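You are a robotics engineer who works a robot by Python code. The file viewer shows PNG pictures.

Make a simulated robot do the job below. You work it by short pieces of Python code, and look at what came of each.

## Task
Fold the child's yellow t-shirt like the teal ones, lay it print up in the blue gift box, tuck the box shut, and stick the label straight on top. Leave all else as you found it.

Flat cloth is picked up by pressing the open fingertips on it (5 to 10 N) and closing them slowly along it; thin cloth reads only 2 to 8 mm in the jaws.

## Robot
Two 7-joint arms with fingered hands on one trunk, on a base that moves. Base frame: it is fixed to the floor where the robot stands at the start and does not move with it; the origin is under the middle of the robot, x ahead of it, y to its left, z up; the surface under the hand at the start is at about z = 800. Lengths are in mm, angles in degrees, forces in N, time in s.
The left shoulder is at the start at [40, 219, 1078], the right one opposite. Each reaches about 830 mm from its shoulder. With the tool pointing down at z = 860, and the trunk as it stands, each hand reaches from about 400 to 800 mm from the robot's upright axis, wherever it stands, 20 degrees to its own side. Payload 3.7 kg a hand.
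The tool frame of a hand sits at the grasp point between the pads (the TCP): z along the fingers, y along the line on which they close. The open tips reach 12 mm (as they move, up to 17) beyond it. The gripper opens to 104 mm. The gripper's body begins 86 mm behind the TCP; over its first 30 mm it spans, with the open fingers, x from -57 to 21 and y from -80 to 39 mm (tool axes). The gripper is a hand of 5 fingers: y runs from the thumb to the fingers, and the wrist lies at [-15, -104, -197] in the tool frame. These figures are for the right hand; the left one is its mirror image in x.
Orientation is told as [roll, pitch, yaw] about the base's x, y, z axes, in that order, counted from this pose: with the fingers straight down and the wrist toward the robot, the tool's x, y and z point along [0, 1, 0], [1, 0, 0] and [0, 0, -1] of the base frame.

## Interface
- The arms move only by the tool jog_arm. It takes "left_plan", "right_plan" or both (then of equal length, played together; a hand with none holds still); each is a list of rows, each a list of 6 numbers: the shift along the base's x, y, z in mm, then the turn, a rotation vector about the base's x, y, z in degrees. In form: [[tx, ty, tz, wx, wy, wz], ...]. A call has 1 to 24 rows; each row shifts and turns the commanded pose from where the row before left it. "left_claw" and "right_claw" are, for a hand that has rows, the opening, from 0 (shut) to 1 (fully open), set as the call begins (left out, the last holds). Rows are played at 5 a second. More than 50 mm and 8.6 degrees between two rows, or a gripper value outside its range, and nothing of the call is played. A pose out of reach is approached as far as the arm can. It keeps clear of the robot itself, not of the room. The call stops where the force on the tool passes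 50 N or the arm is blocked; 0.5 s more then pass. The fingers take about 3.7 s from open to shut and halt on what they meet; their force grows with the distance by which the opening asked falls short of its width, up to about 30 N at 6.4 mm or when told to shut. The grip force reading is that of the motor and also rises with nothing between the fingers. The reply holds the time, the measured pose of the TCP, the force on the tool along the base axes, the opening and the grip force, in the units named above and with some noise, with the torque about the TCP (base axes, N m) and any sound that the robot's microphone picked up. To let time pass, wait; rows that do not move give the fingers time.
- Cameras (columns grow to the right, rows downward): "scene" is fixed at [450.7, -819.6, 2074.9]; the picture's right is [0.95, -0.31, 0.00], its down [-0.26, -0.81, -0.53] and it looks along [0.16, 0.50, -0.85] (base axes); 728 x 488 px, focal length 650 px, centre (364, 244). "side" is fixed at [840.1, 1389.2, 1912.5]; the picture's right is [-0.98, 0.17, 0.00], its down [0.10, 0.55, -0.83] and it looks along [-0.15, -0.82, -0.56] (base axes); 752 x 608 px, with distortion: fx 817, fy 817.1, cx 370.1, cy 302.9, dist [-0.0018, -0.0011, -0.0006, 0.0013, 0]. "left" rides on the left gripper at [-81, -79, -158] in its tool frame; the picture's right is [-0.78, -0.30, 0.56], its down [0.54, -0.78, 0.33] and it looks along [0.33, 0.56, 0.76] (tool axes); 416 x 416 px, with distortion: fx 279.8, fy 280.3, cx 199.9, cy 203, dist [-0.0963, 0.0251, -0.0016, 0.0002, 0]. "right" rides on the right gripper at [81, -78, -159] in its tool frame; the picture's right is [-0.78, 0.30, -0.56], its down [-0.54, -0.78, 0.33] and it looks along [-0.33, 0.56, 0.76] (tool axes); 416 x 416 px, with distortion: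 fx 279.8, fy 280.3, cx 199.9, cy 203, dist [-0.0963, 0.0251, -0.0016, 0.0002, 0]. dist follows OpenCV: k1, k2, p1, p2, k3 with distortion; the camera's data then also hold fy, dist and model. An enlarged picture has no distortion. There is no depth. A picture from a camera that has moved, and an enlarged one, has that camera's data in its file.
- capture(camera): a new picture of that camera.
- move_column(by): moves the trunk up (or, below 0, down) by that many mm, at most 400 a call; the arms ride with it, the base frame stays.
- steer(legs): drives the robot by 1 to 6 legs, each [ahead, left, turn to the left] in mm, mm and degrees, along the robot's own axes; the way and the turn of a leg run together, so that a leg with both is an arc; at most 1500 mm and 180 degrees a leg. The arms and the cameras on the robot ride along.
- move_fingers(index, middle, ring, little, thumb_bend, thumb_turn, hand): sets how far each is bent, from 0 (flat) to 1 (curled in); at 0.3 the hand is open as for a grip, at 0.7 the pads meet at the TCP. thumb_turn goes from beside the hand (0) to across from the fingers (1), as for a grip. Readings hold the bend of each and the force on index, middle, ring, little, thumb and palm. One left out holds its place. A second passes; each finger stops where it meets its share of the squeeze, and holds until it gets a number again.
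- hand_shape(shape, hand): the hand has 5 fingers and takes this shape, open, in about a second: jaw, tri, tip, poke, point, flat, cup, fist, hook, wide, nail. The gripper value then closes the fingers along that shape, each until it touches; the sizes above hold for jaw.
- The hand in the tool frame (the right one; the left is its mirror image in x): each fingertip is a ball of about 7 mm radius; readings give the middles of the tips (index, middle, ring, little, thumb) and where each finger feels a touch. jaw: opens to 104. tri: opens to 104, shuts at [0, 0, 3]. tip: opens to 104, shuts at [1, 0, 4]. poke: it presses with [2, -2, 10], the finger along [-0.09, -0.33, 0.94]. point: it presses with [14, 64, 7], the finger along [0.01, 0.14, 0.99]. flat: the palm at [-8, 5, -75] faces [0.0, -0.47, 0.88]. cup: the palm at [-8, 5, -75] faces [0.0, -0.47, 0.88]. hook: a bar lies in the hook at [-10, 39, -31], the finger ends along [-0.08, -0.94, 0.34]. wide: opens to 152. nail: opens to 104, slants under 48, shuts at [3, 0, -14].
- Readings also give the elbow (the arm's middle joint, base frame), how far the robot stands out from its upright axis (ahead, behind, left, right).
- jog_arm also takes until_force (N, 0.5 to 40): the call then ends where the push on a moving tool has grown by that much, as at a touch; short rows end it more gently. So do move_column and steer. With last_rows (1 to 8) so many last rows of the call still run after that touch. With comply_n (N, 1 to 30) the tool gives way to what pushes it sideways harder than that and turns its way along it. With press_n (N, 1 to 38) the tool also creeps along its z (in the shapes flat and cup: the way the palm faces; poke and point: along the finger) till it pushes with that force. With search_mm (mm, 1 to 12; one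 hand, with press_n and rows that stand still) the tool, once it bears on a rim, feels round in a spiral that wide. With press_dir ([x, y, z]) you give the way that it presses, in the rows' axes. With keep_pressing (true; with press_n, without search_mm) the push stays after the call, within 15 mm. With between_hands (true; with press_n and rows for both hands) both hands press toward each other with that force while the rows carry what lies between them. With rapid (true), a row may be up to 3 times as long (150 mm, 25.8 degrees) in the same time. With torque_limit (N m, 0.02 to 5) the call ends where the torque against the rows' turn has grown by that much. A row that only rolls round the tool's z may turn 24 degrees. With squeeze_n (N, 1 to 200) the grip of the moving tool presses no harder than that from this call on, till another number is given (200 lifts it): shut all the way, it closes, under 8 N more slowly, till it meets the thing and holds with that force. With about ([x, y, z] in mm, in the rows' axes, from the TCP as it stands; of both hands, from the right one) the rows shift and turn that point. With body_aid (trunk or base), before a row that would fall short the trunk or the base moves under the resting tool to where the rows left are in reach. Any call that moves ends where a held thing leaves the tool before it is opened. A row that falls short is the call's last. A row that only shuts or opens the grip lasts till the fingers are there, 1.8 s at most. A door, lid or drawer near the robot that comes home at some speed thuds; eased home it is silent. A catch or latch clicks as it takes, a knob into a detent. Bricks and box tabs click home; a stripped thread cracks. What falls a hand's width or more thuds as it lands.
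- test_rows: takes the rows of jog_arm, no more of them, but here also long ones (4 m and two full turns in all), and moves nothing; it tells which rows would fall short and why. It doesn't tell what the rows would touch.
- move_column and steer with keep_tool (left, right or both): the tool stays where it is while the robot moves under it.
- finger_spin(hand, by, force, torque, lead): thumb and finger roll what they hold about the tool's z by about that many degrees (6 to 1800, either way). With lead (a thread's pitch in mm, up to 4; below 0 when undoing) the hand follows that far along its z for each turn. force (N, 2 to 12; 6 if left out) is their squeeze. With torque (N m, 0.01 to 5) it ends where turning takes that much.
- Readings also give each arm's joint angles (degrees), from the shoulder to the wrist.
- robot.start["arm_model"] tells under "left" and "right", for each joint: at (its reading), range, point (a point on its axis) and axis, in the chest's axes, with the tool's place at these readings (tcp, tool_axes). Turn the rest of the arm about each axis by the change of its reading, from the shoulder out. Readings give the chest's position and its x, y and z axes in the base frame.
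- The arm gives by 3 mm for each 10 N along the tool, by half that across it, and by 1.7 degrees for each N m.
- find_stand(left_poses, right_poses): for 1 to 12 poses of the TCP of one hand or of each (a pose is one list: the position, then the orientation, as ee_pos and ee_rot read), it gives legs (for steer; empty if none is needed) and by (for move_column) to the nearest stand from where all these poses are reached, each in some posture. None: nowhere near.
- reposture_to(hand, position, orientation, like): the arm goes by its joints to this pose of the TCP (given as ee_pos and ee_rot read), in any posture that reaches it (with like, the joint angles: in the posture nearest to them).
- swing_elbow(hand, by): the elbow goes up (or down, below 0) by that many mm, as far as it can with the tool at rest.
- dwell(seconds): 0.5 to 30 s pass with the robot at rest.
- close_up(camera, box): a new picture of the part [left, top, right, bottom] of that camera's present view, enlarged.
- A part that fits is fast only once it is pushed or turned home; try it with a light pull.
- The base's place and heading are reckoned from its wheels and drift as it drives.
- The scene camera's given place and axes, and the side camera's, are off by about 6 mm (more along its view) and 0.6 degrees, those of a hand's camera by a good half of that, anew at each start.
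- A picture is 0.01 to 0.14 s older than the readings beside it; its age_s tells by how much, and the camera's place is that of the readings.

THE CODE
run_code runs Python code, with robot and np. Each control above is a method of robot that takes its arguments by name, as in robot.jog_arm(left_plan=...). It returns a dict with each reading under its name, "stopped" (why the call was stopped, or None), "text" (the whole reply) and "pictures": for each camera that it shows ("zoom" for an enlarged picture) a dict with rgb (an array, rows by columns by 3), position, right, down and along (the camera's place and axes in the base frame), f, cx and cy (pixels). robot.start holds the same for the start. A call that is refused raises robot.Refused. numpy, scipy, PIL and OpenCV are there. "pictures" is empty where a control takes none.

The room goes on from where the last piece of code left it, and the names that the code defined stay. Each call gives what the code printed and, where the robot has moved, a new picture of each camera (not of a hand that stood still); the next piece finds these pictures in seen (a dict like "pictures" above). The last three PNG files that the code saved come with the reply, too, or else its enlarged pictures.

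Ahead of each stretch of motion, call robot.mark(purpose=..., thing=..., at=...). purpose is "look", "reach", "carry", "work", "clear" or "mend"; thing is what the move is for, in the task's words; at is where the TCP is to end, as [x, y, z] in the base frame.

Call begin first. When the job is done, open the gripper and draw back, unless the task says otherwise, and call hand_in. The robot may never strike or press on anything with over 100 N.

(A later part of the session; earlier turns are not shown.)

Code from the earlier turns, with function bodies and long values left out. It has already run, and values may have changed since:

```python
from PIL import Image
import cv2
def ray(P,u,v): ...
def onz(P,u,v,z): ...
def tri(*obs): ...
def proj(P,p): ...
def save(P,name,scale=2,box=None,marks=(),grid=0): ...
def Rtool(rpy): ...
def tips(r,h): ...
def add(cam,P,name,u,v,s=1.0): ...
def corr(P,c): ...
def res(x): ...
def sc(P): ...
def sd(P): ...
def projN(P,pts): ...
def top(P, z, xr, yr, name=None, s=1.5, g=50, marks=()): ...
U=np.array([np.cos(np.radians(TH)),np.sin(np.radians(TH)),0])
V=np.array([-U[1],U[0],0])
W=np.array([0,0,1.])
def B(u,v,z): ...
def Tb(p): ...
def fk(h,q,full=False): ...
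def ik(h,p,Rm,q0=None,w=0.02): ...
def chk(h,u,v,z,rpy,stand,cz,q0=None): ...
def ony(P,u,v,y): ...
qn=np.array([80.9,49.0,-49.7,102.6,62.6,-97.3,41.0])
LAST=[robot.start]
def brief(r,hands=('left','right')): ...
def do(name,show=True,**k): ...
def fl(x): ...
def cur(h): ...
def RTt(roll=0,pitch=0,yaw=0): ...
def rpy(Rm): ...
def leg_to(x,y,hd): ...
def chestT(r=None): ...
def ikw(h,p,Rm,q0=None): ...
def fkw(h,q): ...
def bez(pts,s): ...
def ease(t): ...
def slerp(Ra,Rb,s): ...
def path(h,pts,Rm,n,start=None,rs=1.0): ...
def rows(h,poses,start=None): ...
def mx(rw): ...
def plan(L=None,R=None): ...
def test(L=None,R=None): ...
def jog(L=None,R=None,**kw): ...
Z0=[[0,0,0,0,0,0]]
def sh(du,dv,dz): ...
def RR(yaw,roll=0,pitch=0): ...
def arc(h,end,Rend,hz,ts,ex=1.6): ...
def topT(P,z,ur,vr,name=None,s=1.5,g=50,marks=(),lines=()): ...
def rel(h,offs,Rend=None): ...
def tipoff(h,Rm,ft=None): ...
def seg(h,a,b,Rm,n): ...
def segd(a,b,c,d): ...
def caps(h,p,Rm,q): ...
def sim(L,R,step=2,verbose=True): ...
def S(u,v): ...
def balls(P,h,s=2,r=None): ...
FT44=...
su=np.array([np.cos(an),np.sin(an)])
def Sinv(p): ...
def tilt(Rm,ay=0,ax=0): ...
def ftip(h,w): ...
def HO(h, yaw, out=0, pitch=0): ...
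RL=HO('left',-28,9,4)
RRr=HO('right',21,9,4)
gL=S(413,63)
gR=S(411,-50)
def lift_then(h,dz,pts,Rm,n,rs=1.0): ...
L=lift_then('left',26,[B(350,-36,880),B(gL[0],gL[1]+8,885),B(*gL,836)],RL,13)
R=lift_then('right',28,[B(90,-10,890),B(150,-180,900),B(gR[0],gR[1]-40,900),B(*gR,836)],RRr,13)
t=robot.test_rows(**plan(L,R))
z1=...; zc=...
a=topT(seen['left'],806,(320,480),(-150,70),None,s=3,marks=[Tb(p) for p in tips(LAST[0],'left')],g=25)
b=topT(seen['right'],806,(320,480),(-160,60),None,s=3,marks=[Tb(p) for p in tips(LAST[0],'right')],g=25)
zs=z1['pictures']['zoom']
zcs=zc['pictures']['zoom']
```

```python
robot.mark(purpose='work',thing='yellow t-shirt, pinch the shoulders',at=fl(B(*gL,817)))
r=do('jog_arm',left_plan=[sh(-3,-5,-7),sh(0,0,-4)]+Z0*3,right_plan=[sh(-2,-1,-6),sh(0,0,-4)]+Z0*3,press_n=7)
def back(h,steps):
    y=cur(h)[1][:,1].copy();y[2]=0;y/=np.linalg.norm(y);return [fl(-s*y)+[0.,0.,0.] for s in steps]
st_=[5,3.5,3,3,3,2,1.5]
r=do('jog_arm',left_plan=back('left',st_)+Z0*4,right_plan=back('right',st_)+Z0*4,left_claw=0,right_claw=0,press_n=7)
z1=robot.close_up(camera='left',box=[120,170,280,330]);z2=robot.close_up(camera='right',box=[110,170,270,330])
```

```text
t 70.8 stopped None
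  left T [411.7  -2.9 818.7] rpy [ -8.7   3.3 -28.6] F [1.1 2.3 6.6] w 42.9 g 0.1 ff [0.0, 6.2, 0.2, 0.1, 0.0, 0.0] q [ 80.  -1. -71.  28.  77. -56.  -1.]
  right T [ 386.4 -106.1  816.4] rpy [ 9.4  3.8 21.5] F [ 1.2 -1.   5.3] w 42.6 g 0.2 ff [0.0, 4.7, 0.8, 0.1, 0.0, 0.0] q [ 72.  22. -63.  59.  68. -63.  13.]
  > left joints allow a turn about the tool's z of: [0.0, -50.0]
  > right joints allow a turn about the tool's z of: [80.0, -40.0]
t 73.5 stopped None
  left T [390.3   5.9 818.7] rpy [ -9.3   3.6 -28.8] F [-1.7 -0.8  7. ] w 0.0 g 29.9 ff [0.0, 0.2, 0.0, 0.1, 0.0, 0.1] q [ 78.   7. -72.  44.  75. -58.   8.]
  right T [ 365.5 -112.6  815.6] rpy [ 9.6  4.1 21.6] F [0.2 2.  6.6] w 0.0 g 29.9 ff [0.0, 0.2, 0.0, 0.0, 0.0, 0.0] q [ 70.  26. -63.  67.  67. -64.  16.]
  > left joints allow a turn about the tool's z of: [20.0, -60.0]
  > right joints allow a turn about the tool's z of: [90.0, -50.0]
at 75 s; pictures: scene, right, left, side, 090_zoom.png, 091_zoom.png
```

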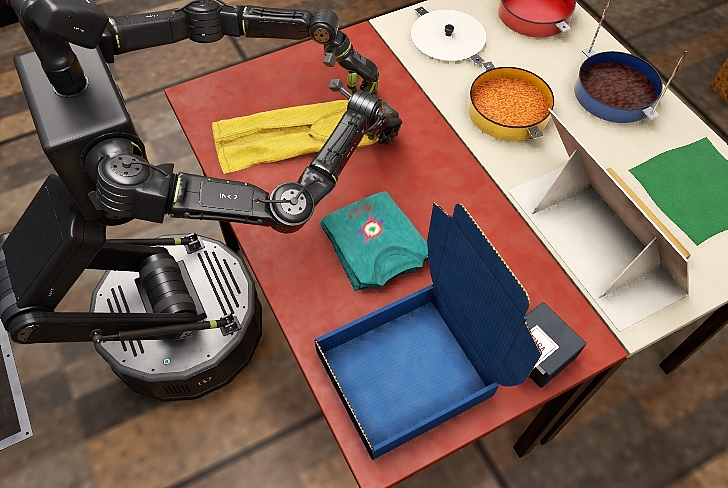

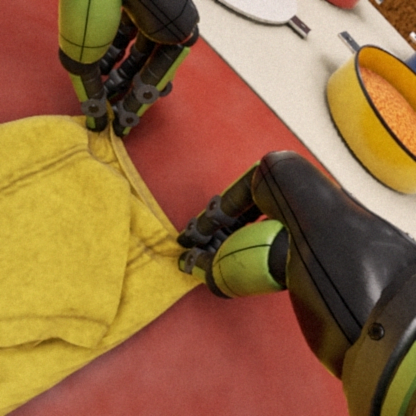

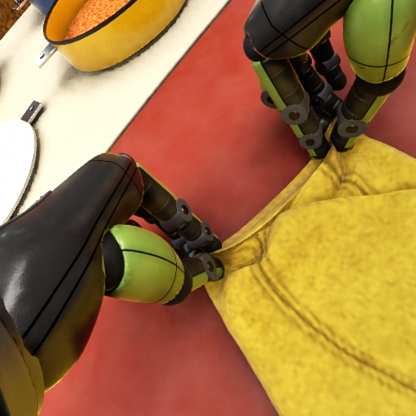

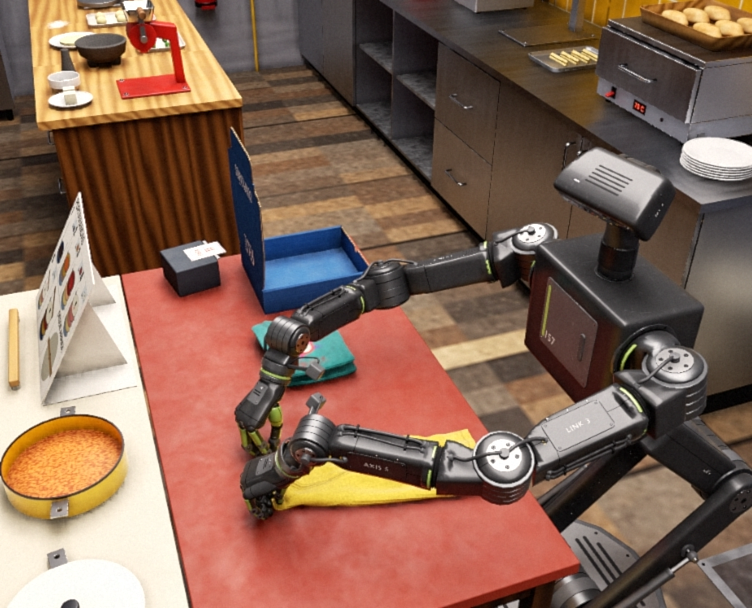

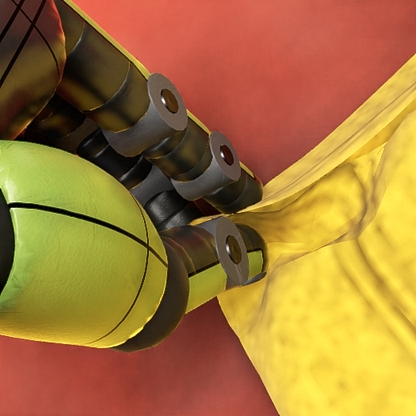

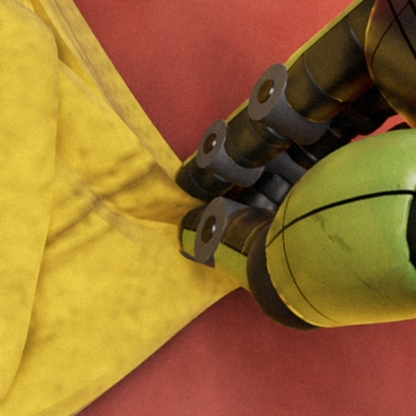

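```python
print(Sinv(Tb(cur('left')[0])),Sinv(Tb(cur('right')[0])))
def sarc(h,du_list):
    p,Ra=cur(h);return [(p+du*(su[0]*U+su[1]*V)+dz*W,Ra) for du,dz in du_list]
def quarter(n,R=173,ex=1.6,xe=75):
    xs=np.linspace(R,xe,400);zs_=R*(1-(xs/R)**ex)**(1/ex);Ls=np.r_[0,np.cumsum(np.hypot(np.diff(xs),np.diff(zs_)))]
    return [(np.interp(ease(i/n)*Ls[-1],Ls,xs),np.interp(ease(i/n)*Ls[-1],Ls,zs_)) for i in range(n+1)]
Q=quarter(10);D=[(x-173,z) for x,z in Q[1:]];print(np.round(D))
L=sarc('left',D);R=sarc('right',D)
robot.mark(purpose='work',thing='yellow t-shirt, fold the collar half onto the hem',at=fl(B(*S(42,60),832)))
r=jog(L,R)
z1=robot.close_up(camera='side',box=[220,330,520,568]);zc=robot.close_up(camera='scene',box=[190,50,400,190])
```

```text
[387.9  60.6] [389.  -60.5]
[[ -1.   9.]
 [ -5.  24.]
 [-11.  42.]
 [-22.  62.]
 [-34.  81.]
 [-49.  99.]
 [-64. 115.]
 [-78. 128.]
 [-90. 138.]
 [-98. 143.]]
t 78.0 stopped None
  left T [295.3  29.  956.7] rpy [ -9.1   3.8 -28.6] F [-0.6 -1.2 -0.6] w 0.0 g 21.4 ff [0.0, 0.1, 0.0, 0.0, 0.1, 0.1] q [ 86.  24. -69.  82.  75. -76.  31.]
  right T [269.5 -92.9 953.7] rpy [ 9.4  4.3 21.3] F [ 0.5  1.8 -0.1] w 0.0 g 13.7 ff [0.0, 0.0, 0.1, 0.0, 0.0, 0.1] q [ 79.  35. -59.  96.  70. -83.  37.]
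  > left joints allow a turn about the tool's z of: [80.0, -110.0]
  > right joints allow a turn about the tool's z of: [130.0, -110.0]
at 79 s; pictures: scene, right, left, side, 094_zoom.png, 095_zoom.png
```

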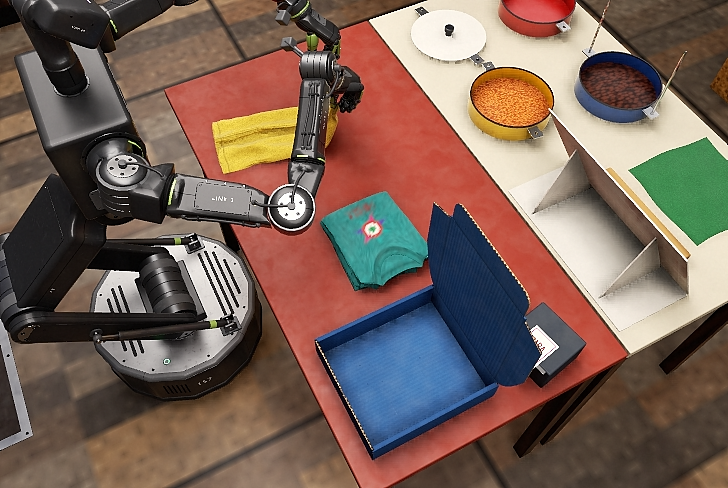

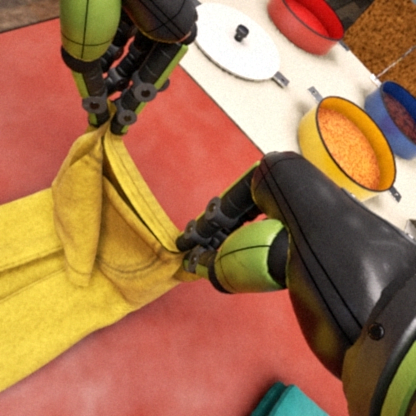

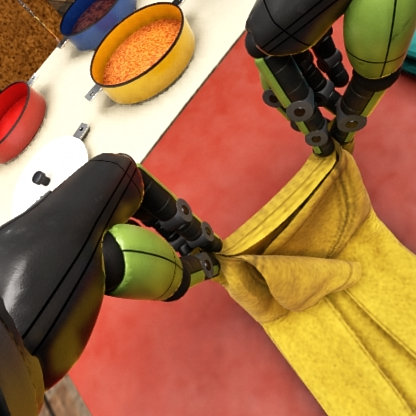

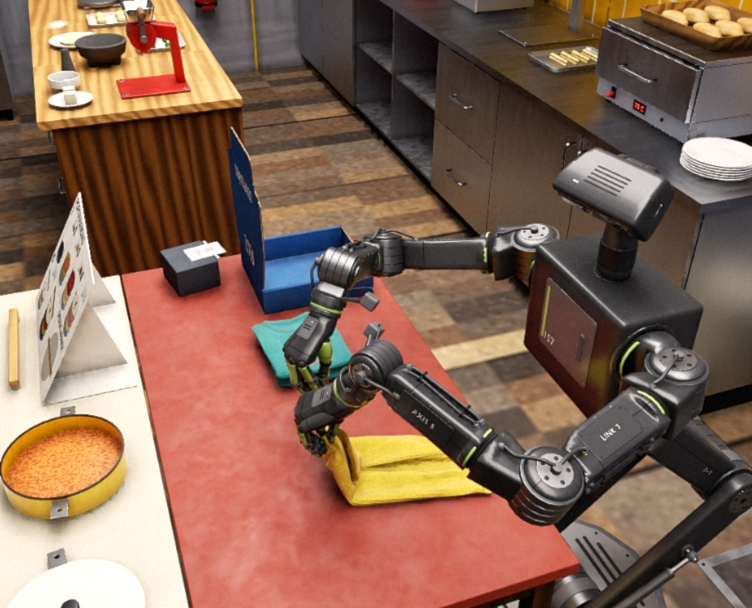

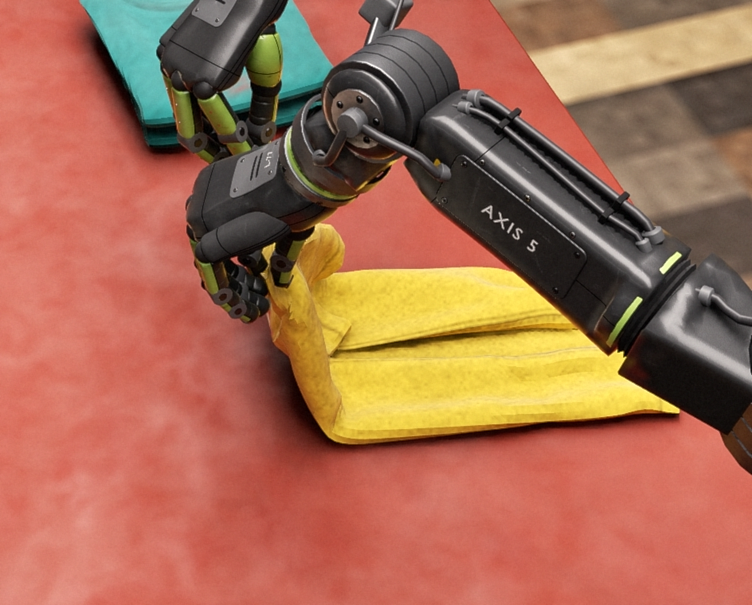

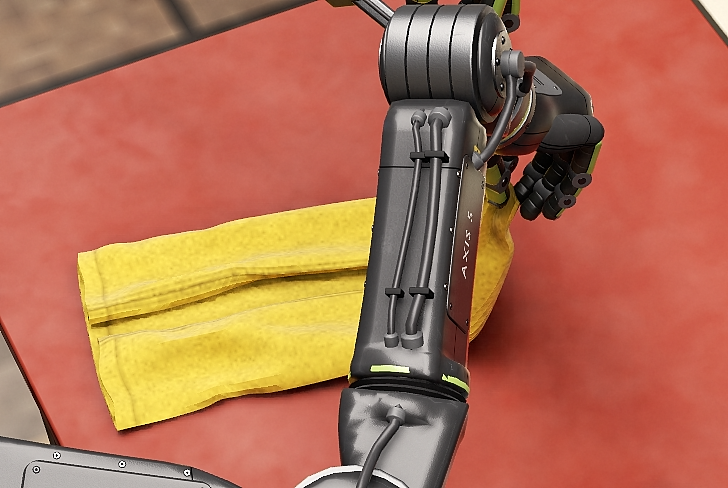

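```python
r=do('steer',legs=[[-146.5,32,0]]);print(r['robot x, y, heading'])
print(Sinv(Tb(cur('left')[0])),Sinv(Tb(cur('right')[0])))
z1=robot.close_up(camera='side',box=[280,330,540,538]);zc=robot.close_up(camera='scene',box=[190,50,400,190])
```

```text
t 82.2 stopped None
  left T [148.8  57.8 957.1] rpy [ -9.2   3.8 -28.9] F [-0.8 -2.3 -0.3] w 0.0 g 30.4 ff [0.0, 0.1, 0.0, 0.0, 0.0, 0.1] q [ 86.  24. -69.  82.  75. -75.  31.]
  right T [122.6 -62.6 953.7] rpy [ 9.5  4.3 21.2] F [ 1.1  2.9 -0.3] w 0.0 g 30.6 ff [0.0, 0.0, 0.1, 0.1, 0.1, 0.2] q [ 79.  35. -59.  96.  70. -83.  37.]
[31.5, 255.2, 9.7]
[140.8  59.5] [141.1 -63.7]
at 82 s; pictures: scene, right, left, side, 098_zoom.png, 099_zoom.png
```

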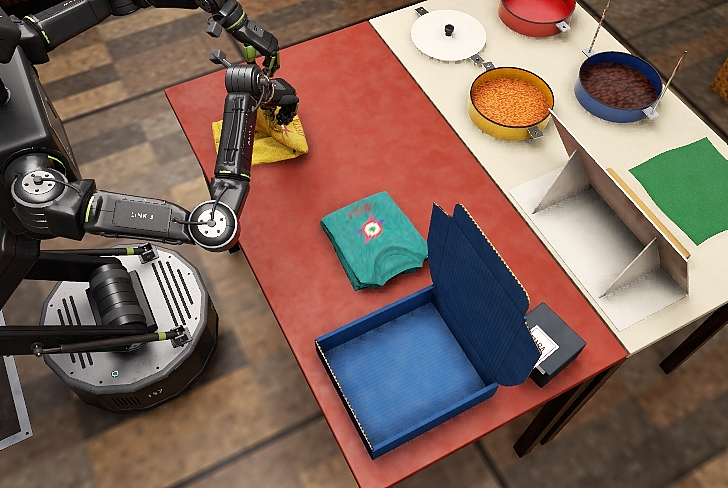

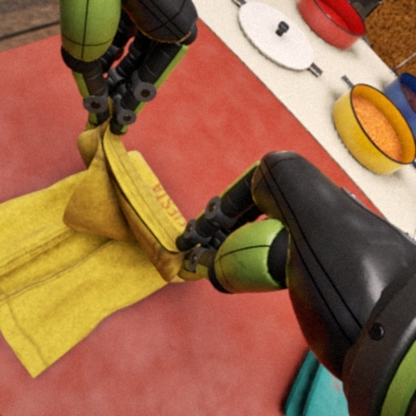

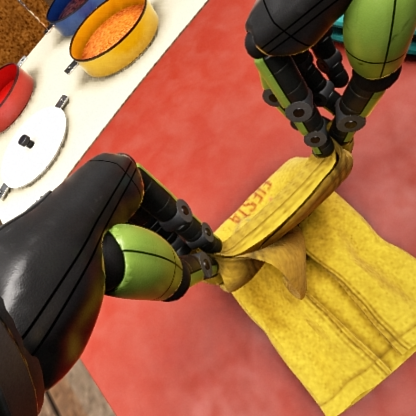

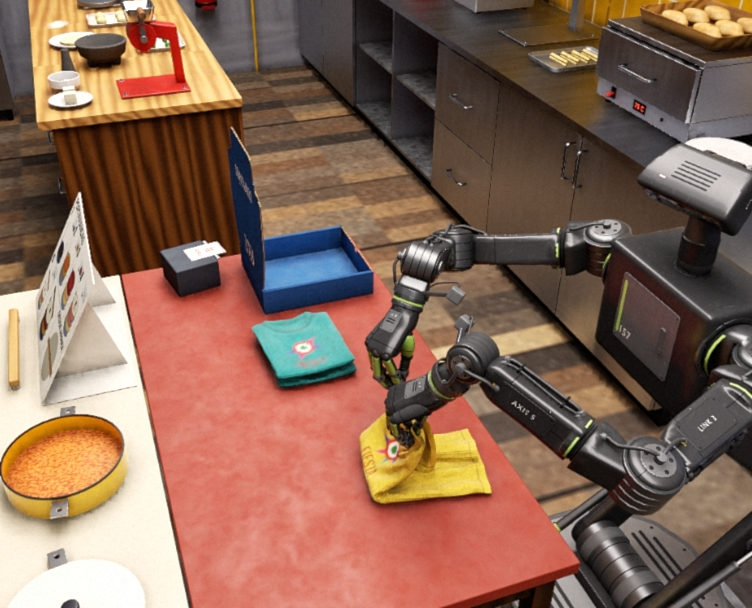

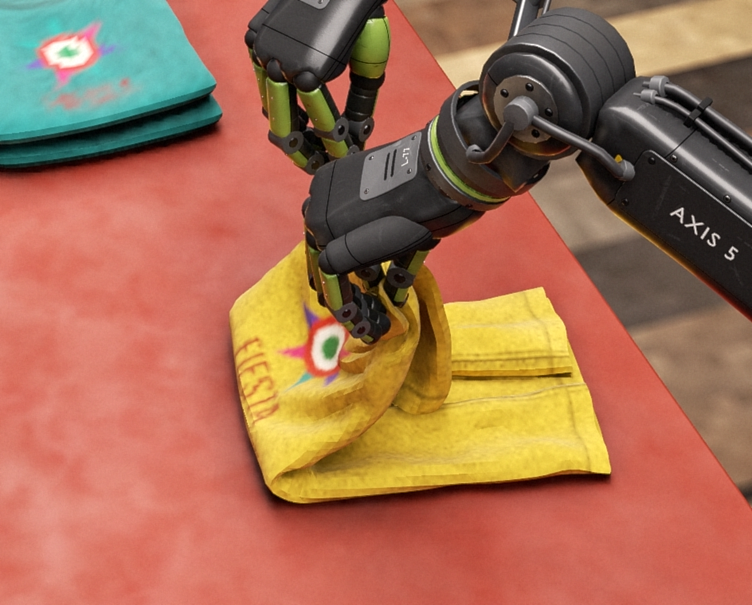

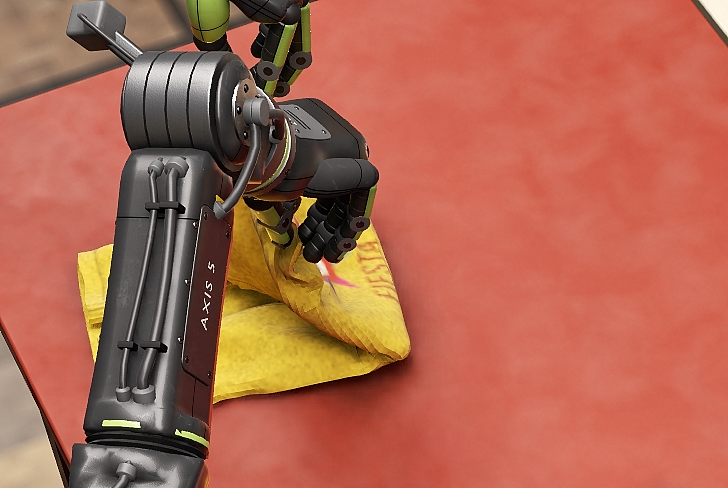

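```python
zs=z1['pictures']['zoom'];zcs=zc['pictures']['zoom']
print('fold',Sinv(Tb(onz(sd(zs),266,485,812))),Sinv(Tb(onz(sc(zcs),410,350,812))))
print('hem',Sinv(Tb(onz(sd(zs),610,473,805))),Sinv(Tb(onz(sd(zs),543,288,810))),Sinv(Tb(onz(seen['left'],326,414,806))),Sinv(Tb(onz(seen['right'],34,377,806))))
Q=quarter(12)[::-1]
def down(h,vend,zend,Rend):
    p,Ra=cur(h);t0=Tb(p);s0=Sinv(t0);out=[]
    for i,(x,z) in enumerate(Q[1:]):
        f=(x-75)/98;g=1-z/Q[0][1];e=(i+1)/12
        q=S(s0[0]+f*(43-s0[0]),s0[1]+min(1,2*e)*(vend-s0[1]));out.append((B(q[0],q[1],t0[2]+g*(zend-t0[2])),slerp(Ra,Rend,e)))
    return out
L=down('left',61,838,HO('left',-30,9,-14));R=down('right',-58,835,HO('right',16,9,-14))
o=sim(L,R,step=4);t=robot.test_rows(**plan(L,R));print(t['text'][:100])
```

```text
fold [215.4  75.9] [220.4 -67.4]
hem [ 0.1 87.6] [  4.6 -77.7] [ 2.  88.1] [  3.3 -85.2]
3  l [111.  67. 930.] e0 m44 r [ 85. -50. 927.] e0 m33 gap 38 ('cam', 'cam')
7  l [ 68.  77. 878.] e0 m29 r [ 42. -39. 875.] e0 m18 gap 44 ('cam', 'cam')
11  l [ 54.  80. 838.] e0 m23 r [ 28. -36. 835.] e0 m13 gap 50 ('cam', 'cam')
every row is in reach
left fingertips at the last pose, as now bent (base frame): [[492.0, 368.0, 83
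at 82 s; pictures: scene, side
```

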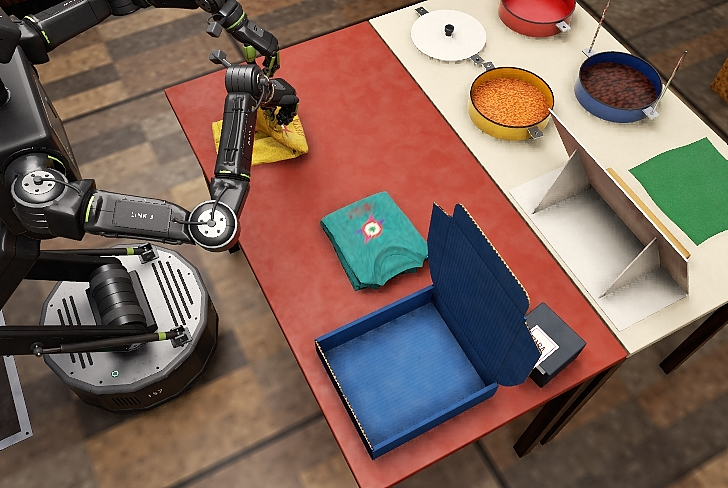

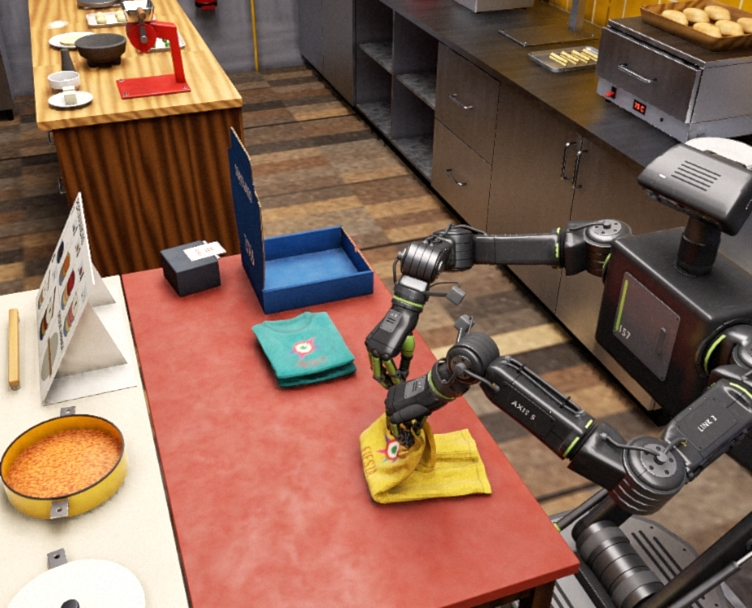

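```python
r=jog(L,R)
z1=robot.close_up(camera='side',box=[330,380,540,548]);zc=robot.close_up(camera='scene',box=[190,70,350,190])
```

```text
t 86.0 stopped None
  left T [ 54.5  79.4 837.9] rpy [ -9.2 -14.  -27.9] F [-1.2 -0.6  1.5] w 0.0 g 13.4 ff [0.0, 0.0, 0.1, 0.0, 0.0, 0.0] q [ 62.  44. -73. 121.  38. -56.  55.]
  right T [ 28.7 -36.6 835. ] rpy [  9.5 -13.9  13.7] F [0.4 0.7 0.7] w 0.0 g 13.3 ff [0.0, 0.0, 0.1, 0.1, 0.0, 0.1] q [ 54.  45. -68. 131.  25. -72.  69.]
  > left joints allow a turn about the tool's z of: [210.0, -120.0]
  > right joints allow a turn about the tool's z of: [50.0, -240.0]
at 86 s; pictures: scene, right, left, side, 104_zoom.png, 105_zoom.png
```

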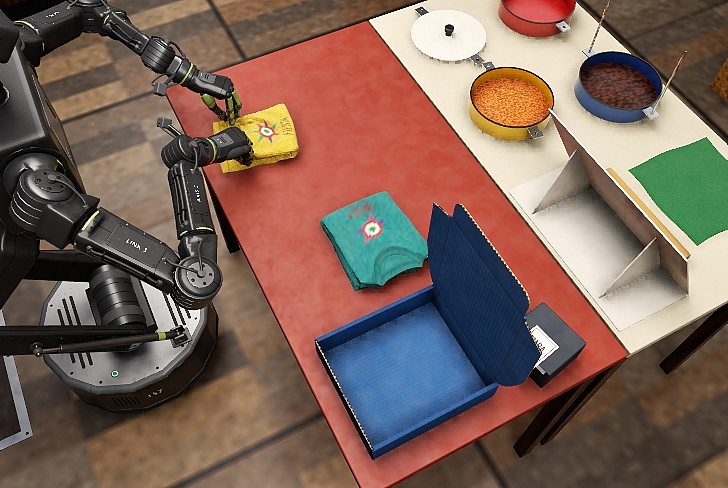

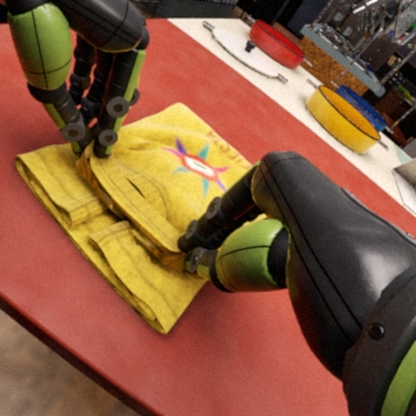

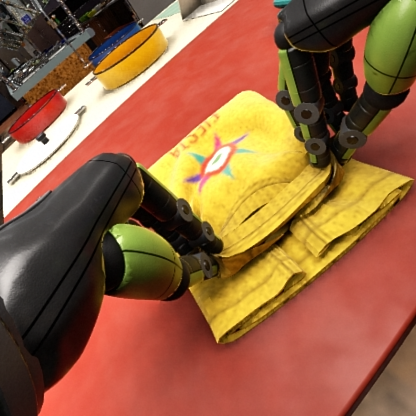

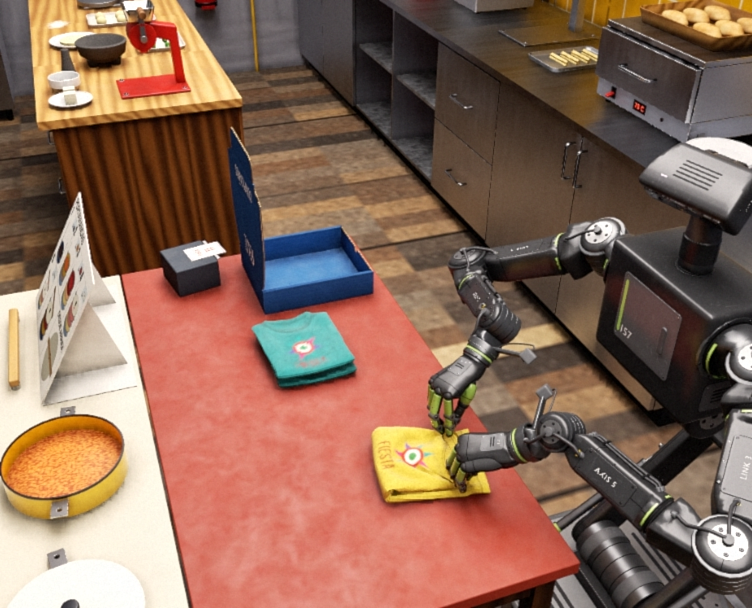

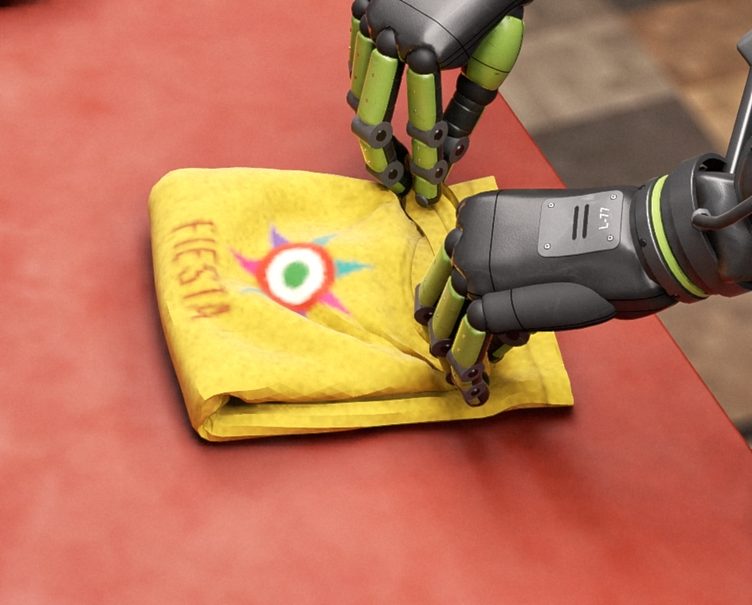

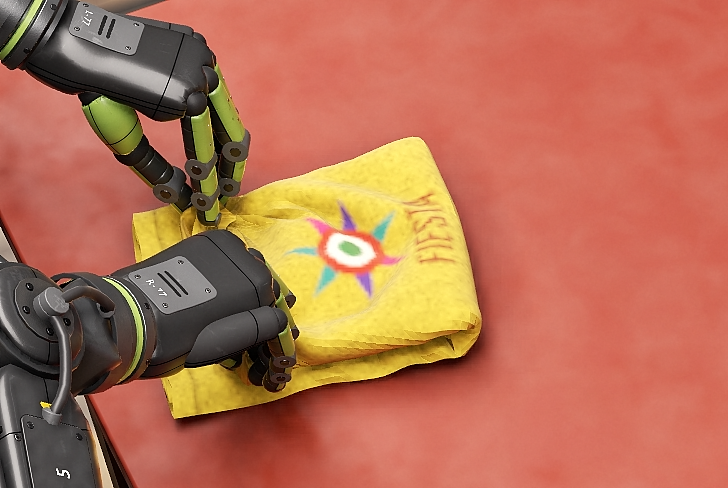

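```python
zs=z1['pictures']['zoom'];zcs=zc['pictures']['zoom']
for n,(p,q) in {'logo':((347,250),(296,274)),'foldL':((418,138),(200,420)),'foldR':((480,322),(152,195))}.items():
    P,e=tri((sc(zcs),*p),(sd(zs),*q));print(n,Tb(P),Sinv(Tb(P)),e)
for n,(p,q) in {'slit':((252,216),(134,188)),'hemL':((218,342),(15,157)),'hemR':((414,181),(165,332)),'logo':((217,161),(199,167)),'gapL':((305,273),(70,224)),'gapR':((317,257),(90,237))}.items():
    P,e=tri((seen['left'],*p),(seen['right'],*q));print(n,Tb(P),Sinv(Tb(P)),e)
for h in('left','right'): print([np.r_[Sinv(Tb(p)),p[2]] for p in tips(LAST[0],h)])
za=robot.close_up(camera='left',box=[170,130,370,330])['pictures']['zoom'];zb=robot.close_up(camera='right',box=[40,120,240,320])['pictures']['zoom']
Image.fromarray(np.hstack([cv2.resize(za['rgb'],(750,750)),cv2.resize(zb['rgb'],(750,750))])).save('a.png')
```

```text
logo [124.9   6.1 831.8] [128.6   3.8] [1.0, 1.0]
foldL [204.8  78.5 826.3] [191.1  91.7] [1.7, 1.7]
foldR [174.5 -80.1 827.2] [195.5 -69.7] [0.5, 0.5]
slit [ 60.2  30.6 816.7] [60.2 13.9] [0.9, 0.9]
hemL [ 24.2 116.3 798.5] [ 6.5 89.8] [0.6, 0.6]
hemR [-16.9 -50.6 807.4] [  2.3 -82. ] [0.7, 0.7]
logo [129.6   2.2 824.6] [134.   1.] [1.5, 1.5]
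gapL [  3.7  43.6 807.3] [ 2.2 14.4] [0.2, 0.2]
gapR [  6.8  28.5 803.3] [8.5 0.3] [0.7, 0.7]
[array([ 47.3,  50.4, 835.9]), array([ 54.1,  67.2, 833. ]), array([ 52.2,  85.6, 833.7]), array([ 54.8, 103.3, 843.9]), array([ 39.2,  62.2, 832.3])]
[array([ 45.7, -49.8, 832.5]), array([ 58.6, -62.2, 830. ]), array([ 55.8, -82.9, 829.2]), array([ 64. , -97.5, 839.3]), array([ 41.7, -62.7, 830.7])]
at 86 s; pictures: a.png
```

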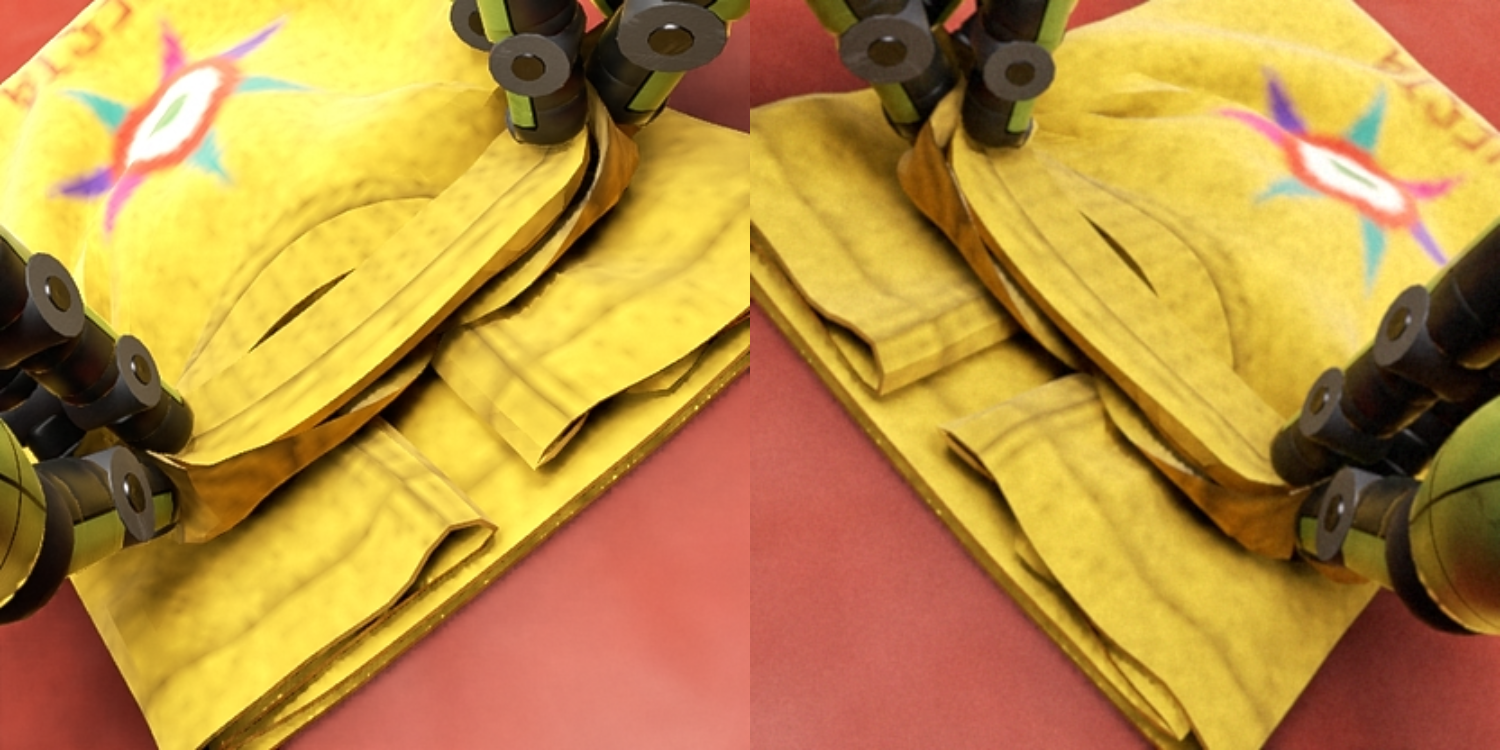

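```python
def brushplan(h,Rm,zb0,zb1,dist,n0=8,n1=7):
    o=tipoff(h,Rm,FT44[h]);low=o[:3,2].min();p=Tb(cur(h)[0])
    z0=zb0+7-low;z1_=zb1+7-low
    a=np.r_[p[:2]+3*su,z0];b=np.r_[a[:2]-dist*su,z1_]
    A=path(h,[B(p[0],p[1],z0+14),B(a[0]+3,a[1],z0+10),B(*a)],Rm,n0)+seg(h,a,b,Rm,n1)
    c=np.r_[b[:2]-6*su,b[2]+14];d=np.r_[b[:2]-2*su,b[2]+34]
    return A+[(B(*c),Rm),(B(*d),Rm)]
RL=HO('left',-30,5,9);RRr=HO('right',14,5,9)
L=brushplan('left',RL,819,817,60);R=brushplan('right',RRr,817,815,60)
o=sim(L,R,step=4);t=robot.test_rows(**plan(L,R));print(t['text'][:100])
if 'every row' in t['text']:
    robot.mark(purpose='work',thing='yellow t-shirt, let go and smooth the collar',at=fl(L[-1][0]))
    r=jog(L,R,left_claw=0.42,right_claw=0.42)
    z1=robot.close_up(camera='side',box=[330,380,540,548]);zc=robot.close_up(camera='scene',box=[190,70,350,190])
```

```text
3  l [ 58.  79. 843.] e0 m31 r [ 32. -37. 841.] e0 m20 gap 20 ('cam', 'cam')
7  l [ 57.  79. 835.] e0 m40 r [ 32. -37. 833.] e0 m29 gap -13 ('cam', 'cam')
11  l [ 24.  86. 834.] e0 m31 r [ -2. -30. 831.] e0 m22 gap -13 ('cam', 'cam')
15  l [ -7.  93. 847.] e0 m24 r [-33. -23. 845.] e0 m16 gap -13 ('cam', 'cam')
16  l [ -3.  92. 867.] e0 m25 r [-29. -24. 865.] e0 m17 gap -13 ('cam', 'cam')
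every row is in reach
left fingertips at the last pose, as now bent (base frame): [[429.0, 371.0, 86
t 90.2 stopped None
  left T [ -3.2  91.7 866.4] rpy [ -5.1   9.2 -30.6] F [-0.2  0.  -0.7] w 44.4 g 0.1 ff [0.1, 0.0, 0.1, 0.1, 0.0, 0.1] q [ 77.  38. -75. 120.  66. -80.  51.]
  right T [-29.  -23.9 863.9] rpy [ 4.8  8.9 14.6] F [ 0.2 -0.   0. ] w 43.5 g 0.0 ff [0.0, 0.1, 0.1, 0.0, 0.0, 0.0] q [ 67.  35. -66. 128.  56. -96.  69.]
  > left joints allow a turn about the tool's z of: [200.0, -160.0]
  > right joints allow a turn about the tool's z of: [140.0, -230.0]
at 91 s; pictures: scene, right, left, side, 111_zoom.png, 112_zoom.png
```

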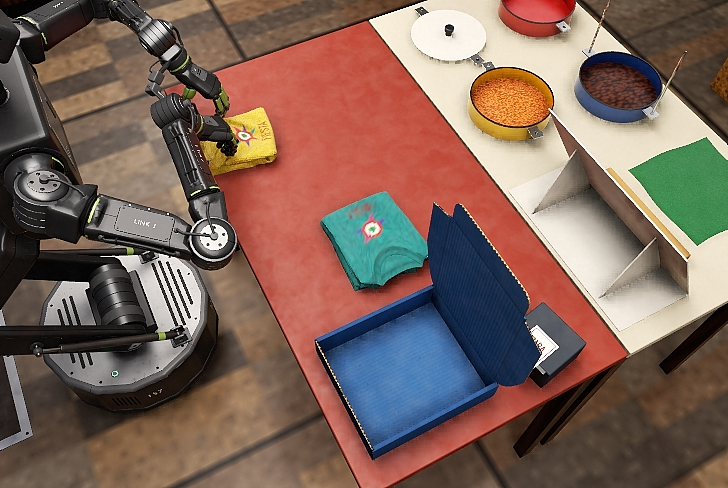

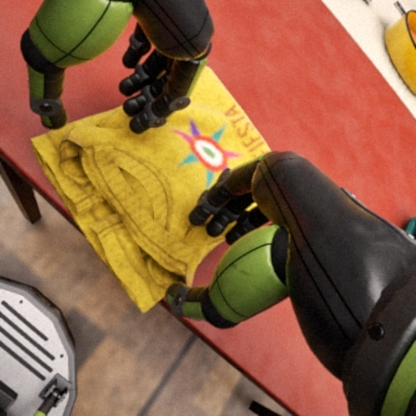

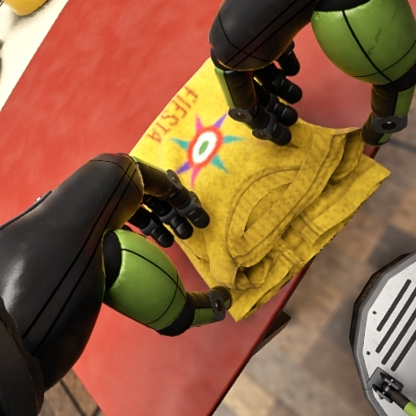

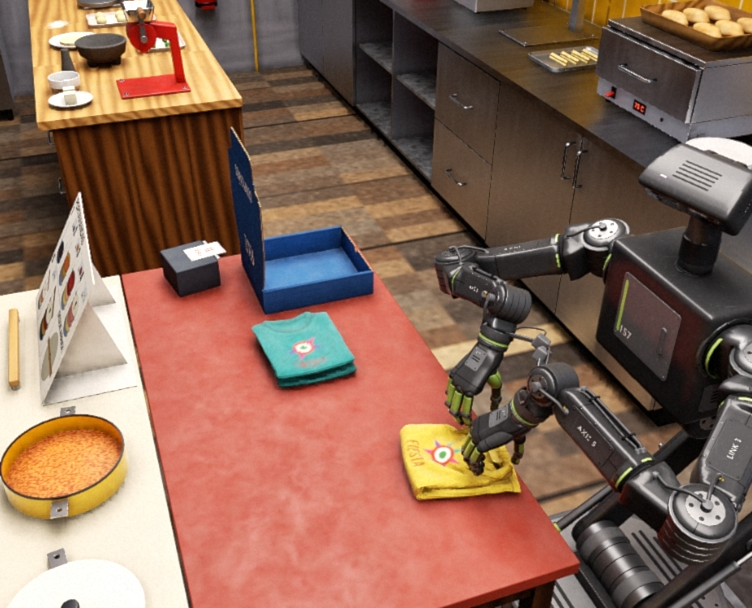

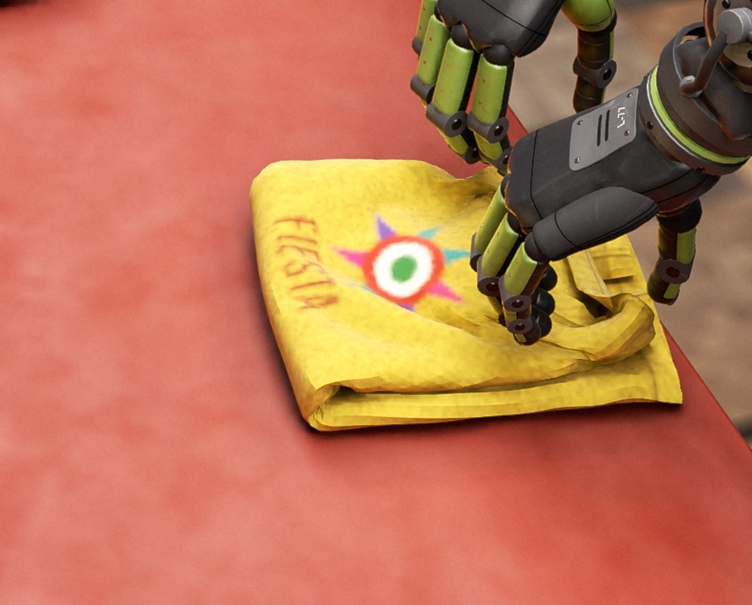

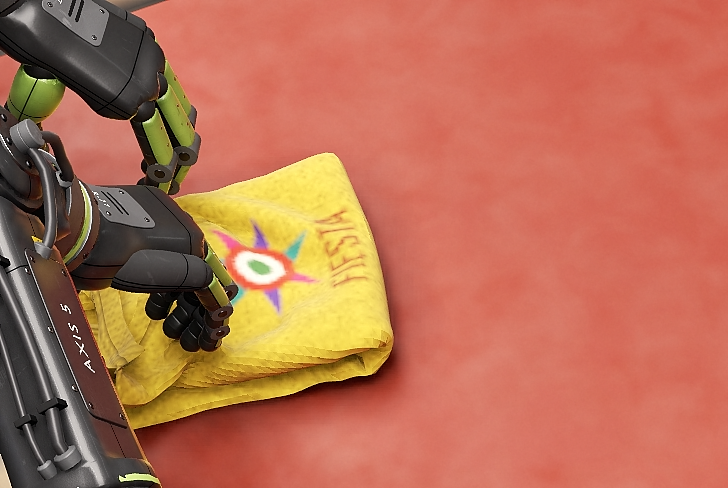

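```python
za=robot.close_up(camera='left',box=[190,110,410,330])['pictures']['zoom'];zb=robot.close_up(camera='right',box=[15,100,235,320])['pictures']['zoom']
Image.fromarray(np.hstack([cv2.resize(za['rgb'],(780,780),interpolation=cv2.INTER_CUBIC),cv2.resize(zb['rgb'],(780,780),interpolation=cv2.INTER_CUBIC)])).save('a.png')
a=topT(seen['left'],818,(-100,180),(-90,160),None,s=3,g=25);b=topT(seen['right'],818,(-100,180),(-90,160),None,s=3,g=25)
Image.fromarray(np.hstack([a,b])).save('b.png')
zq=robot.close_up(camera='side',box=[490,310,600,400])['pictures']['zoom'];save(zq,'c.png',1)
```

```text
at 91 s; pictures: a.png, b.png, c.png
```

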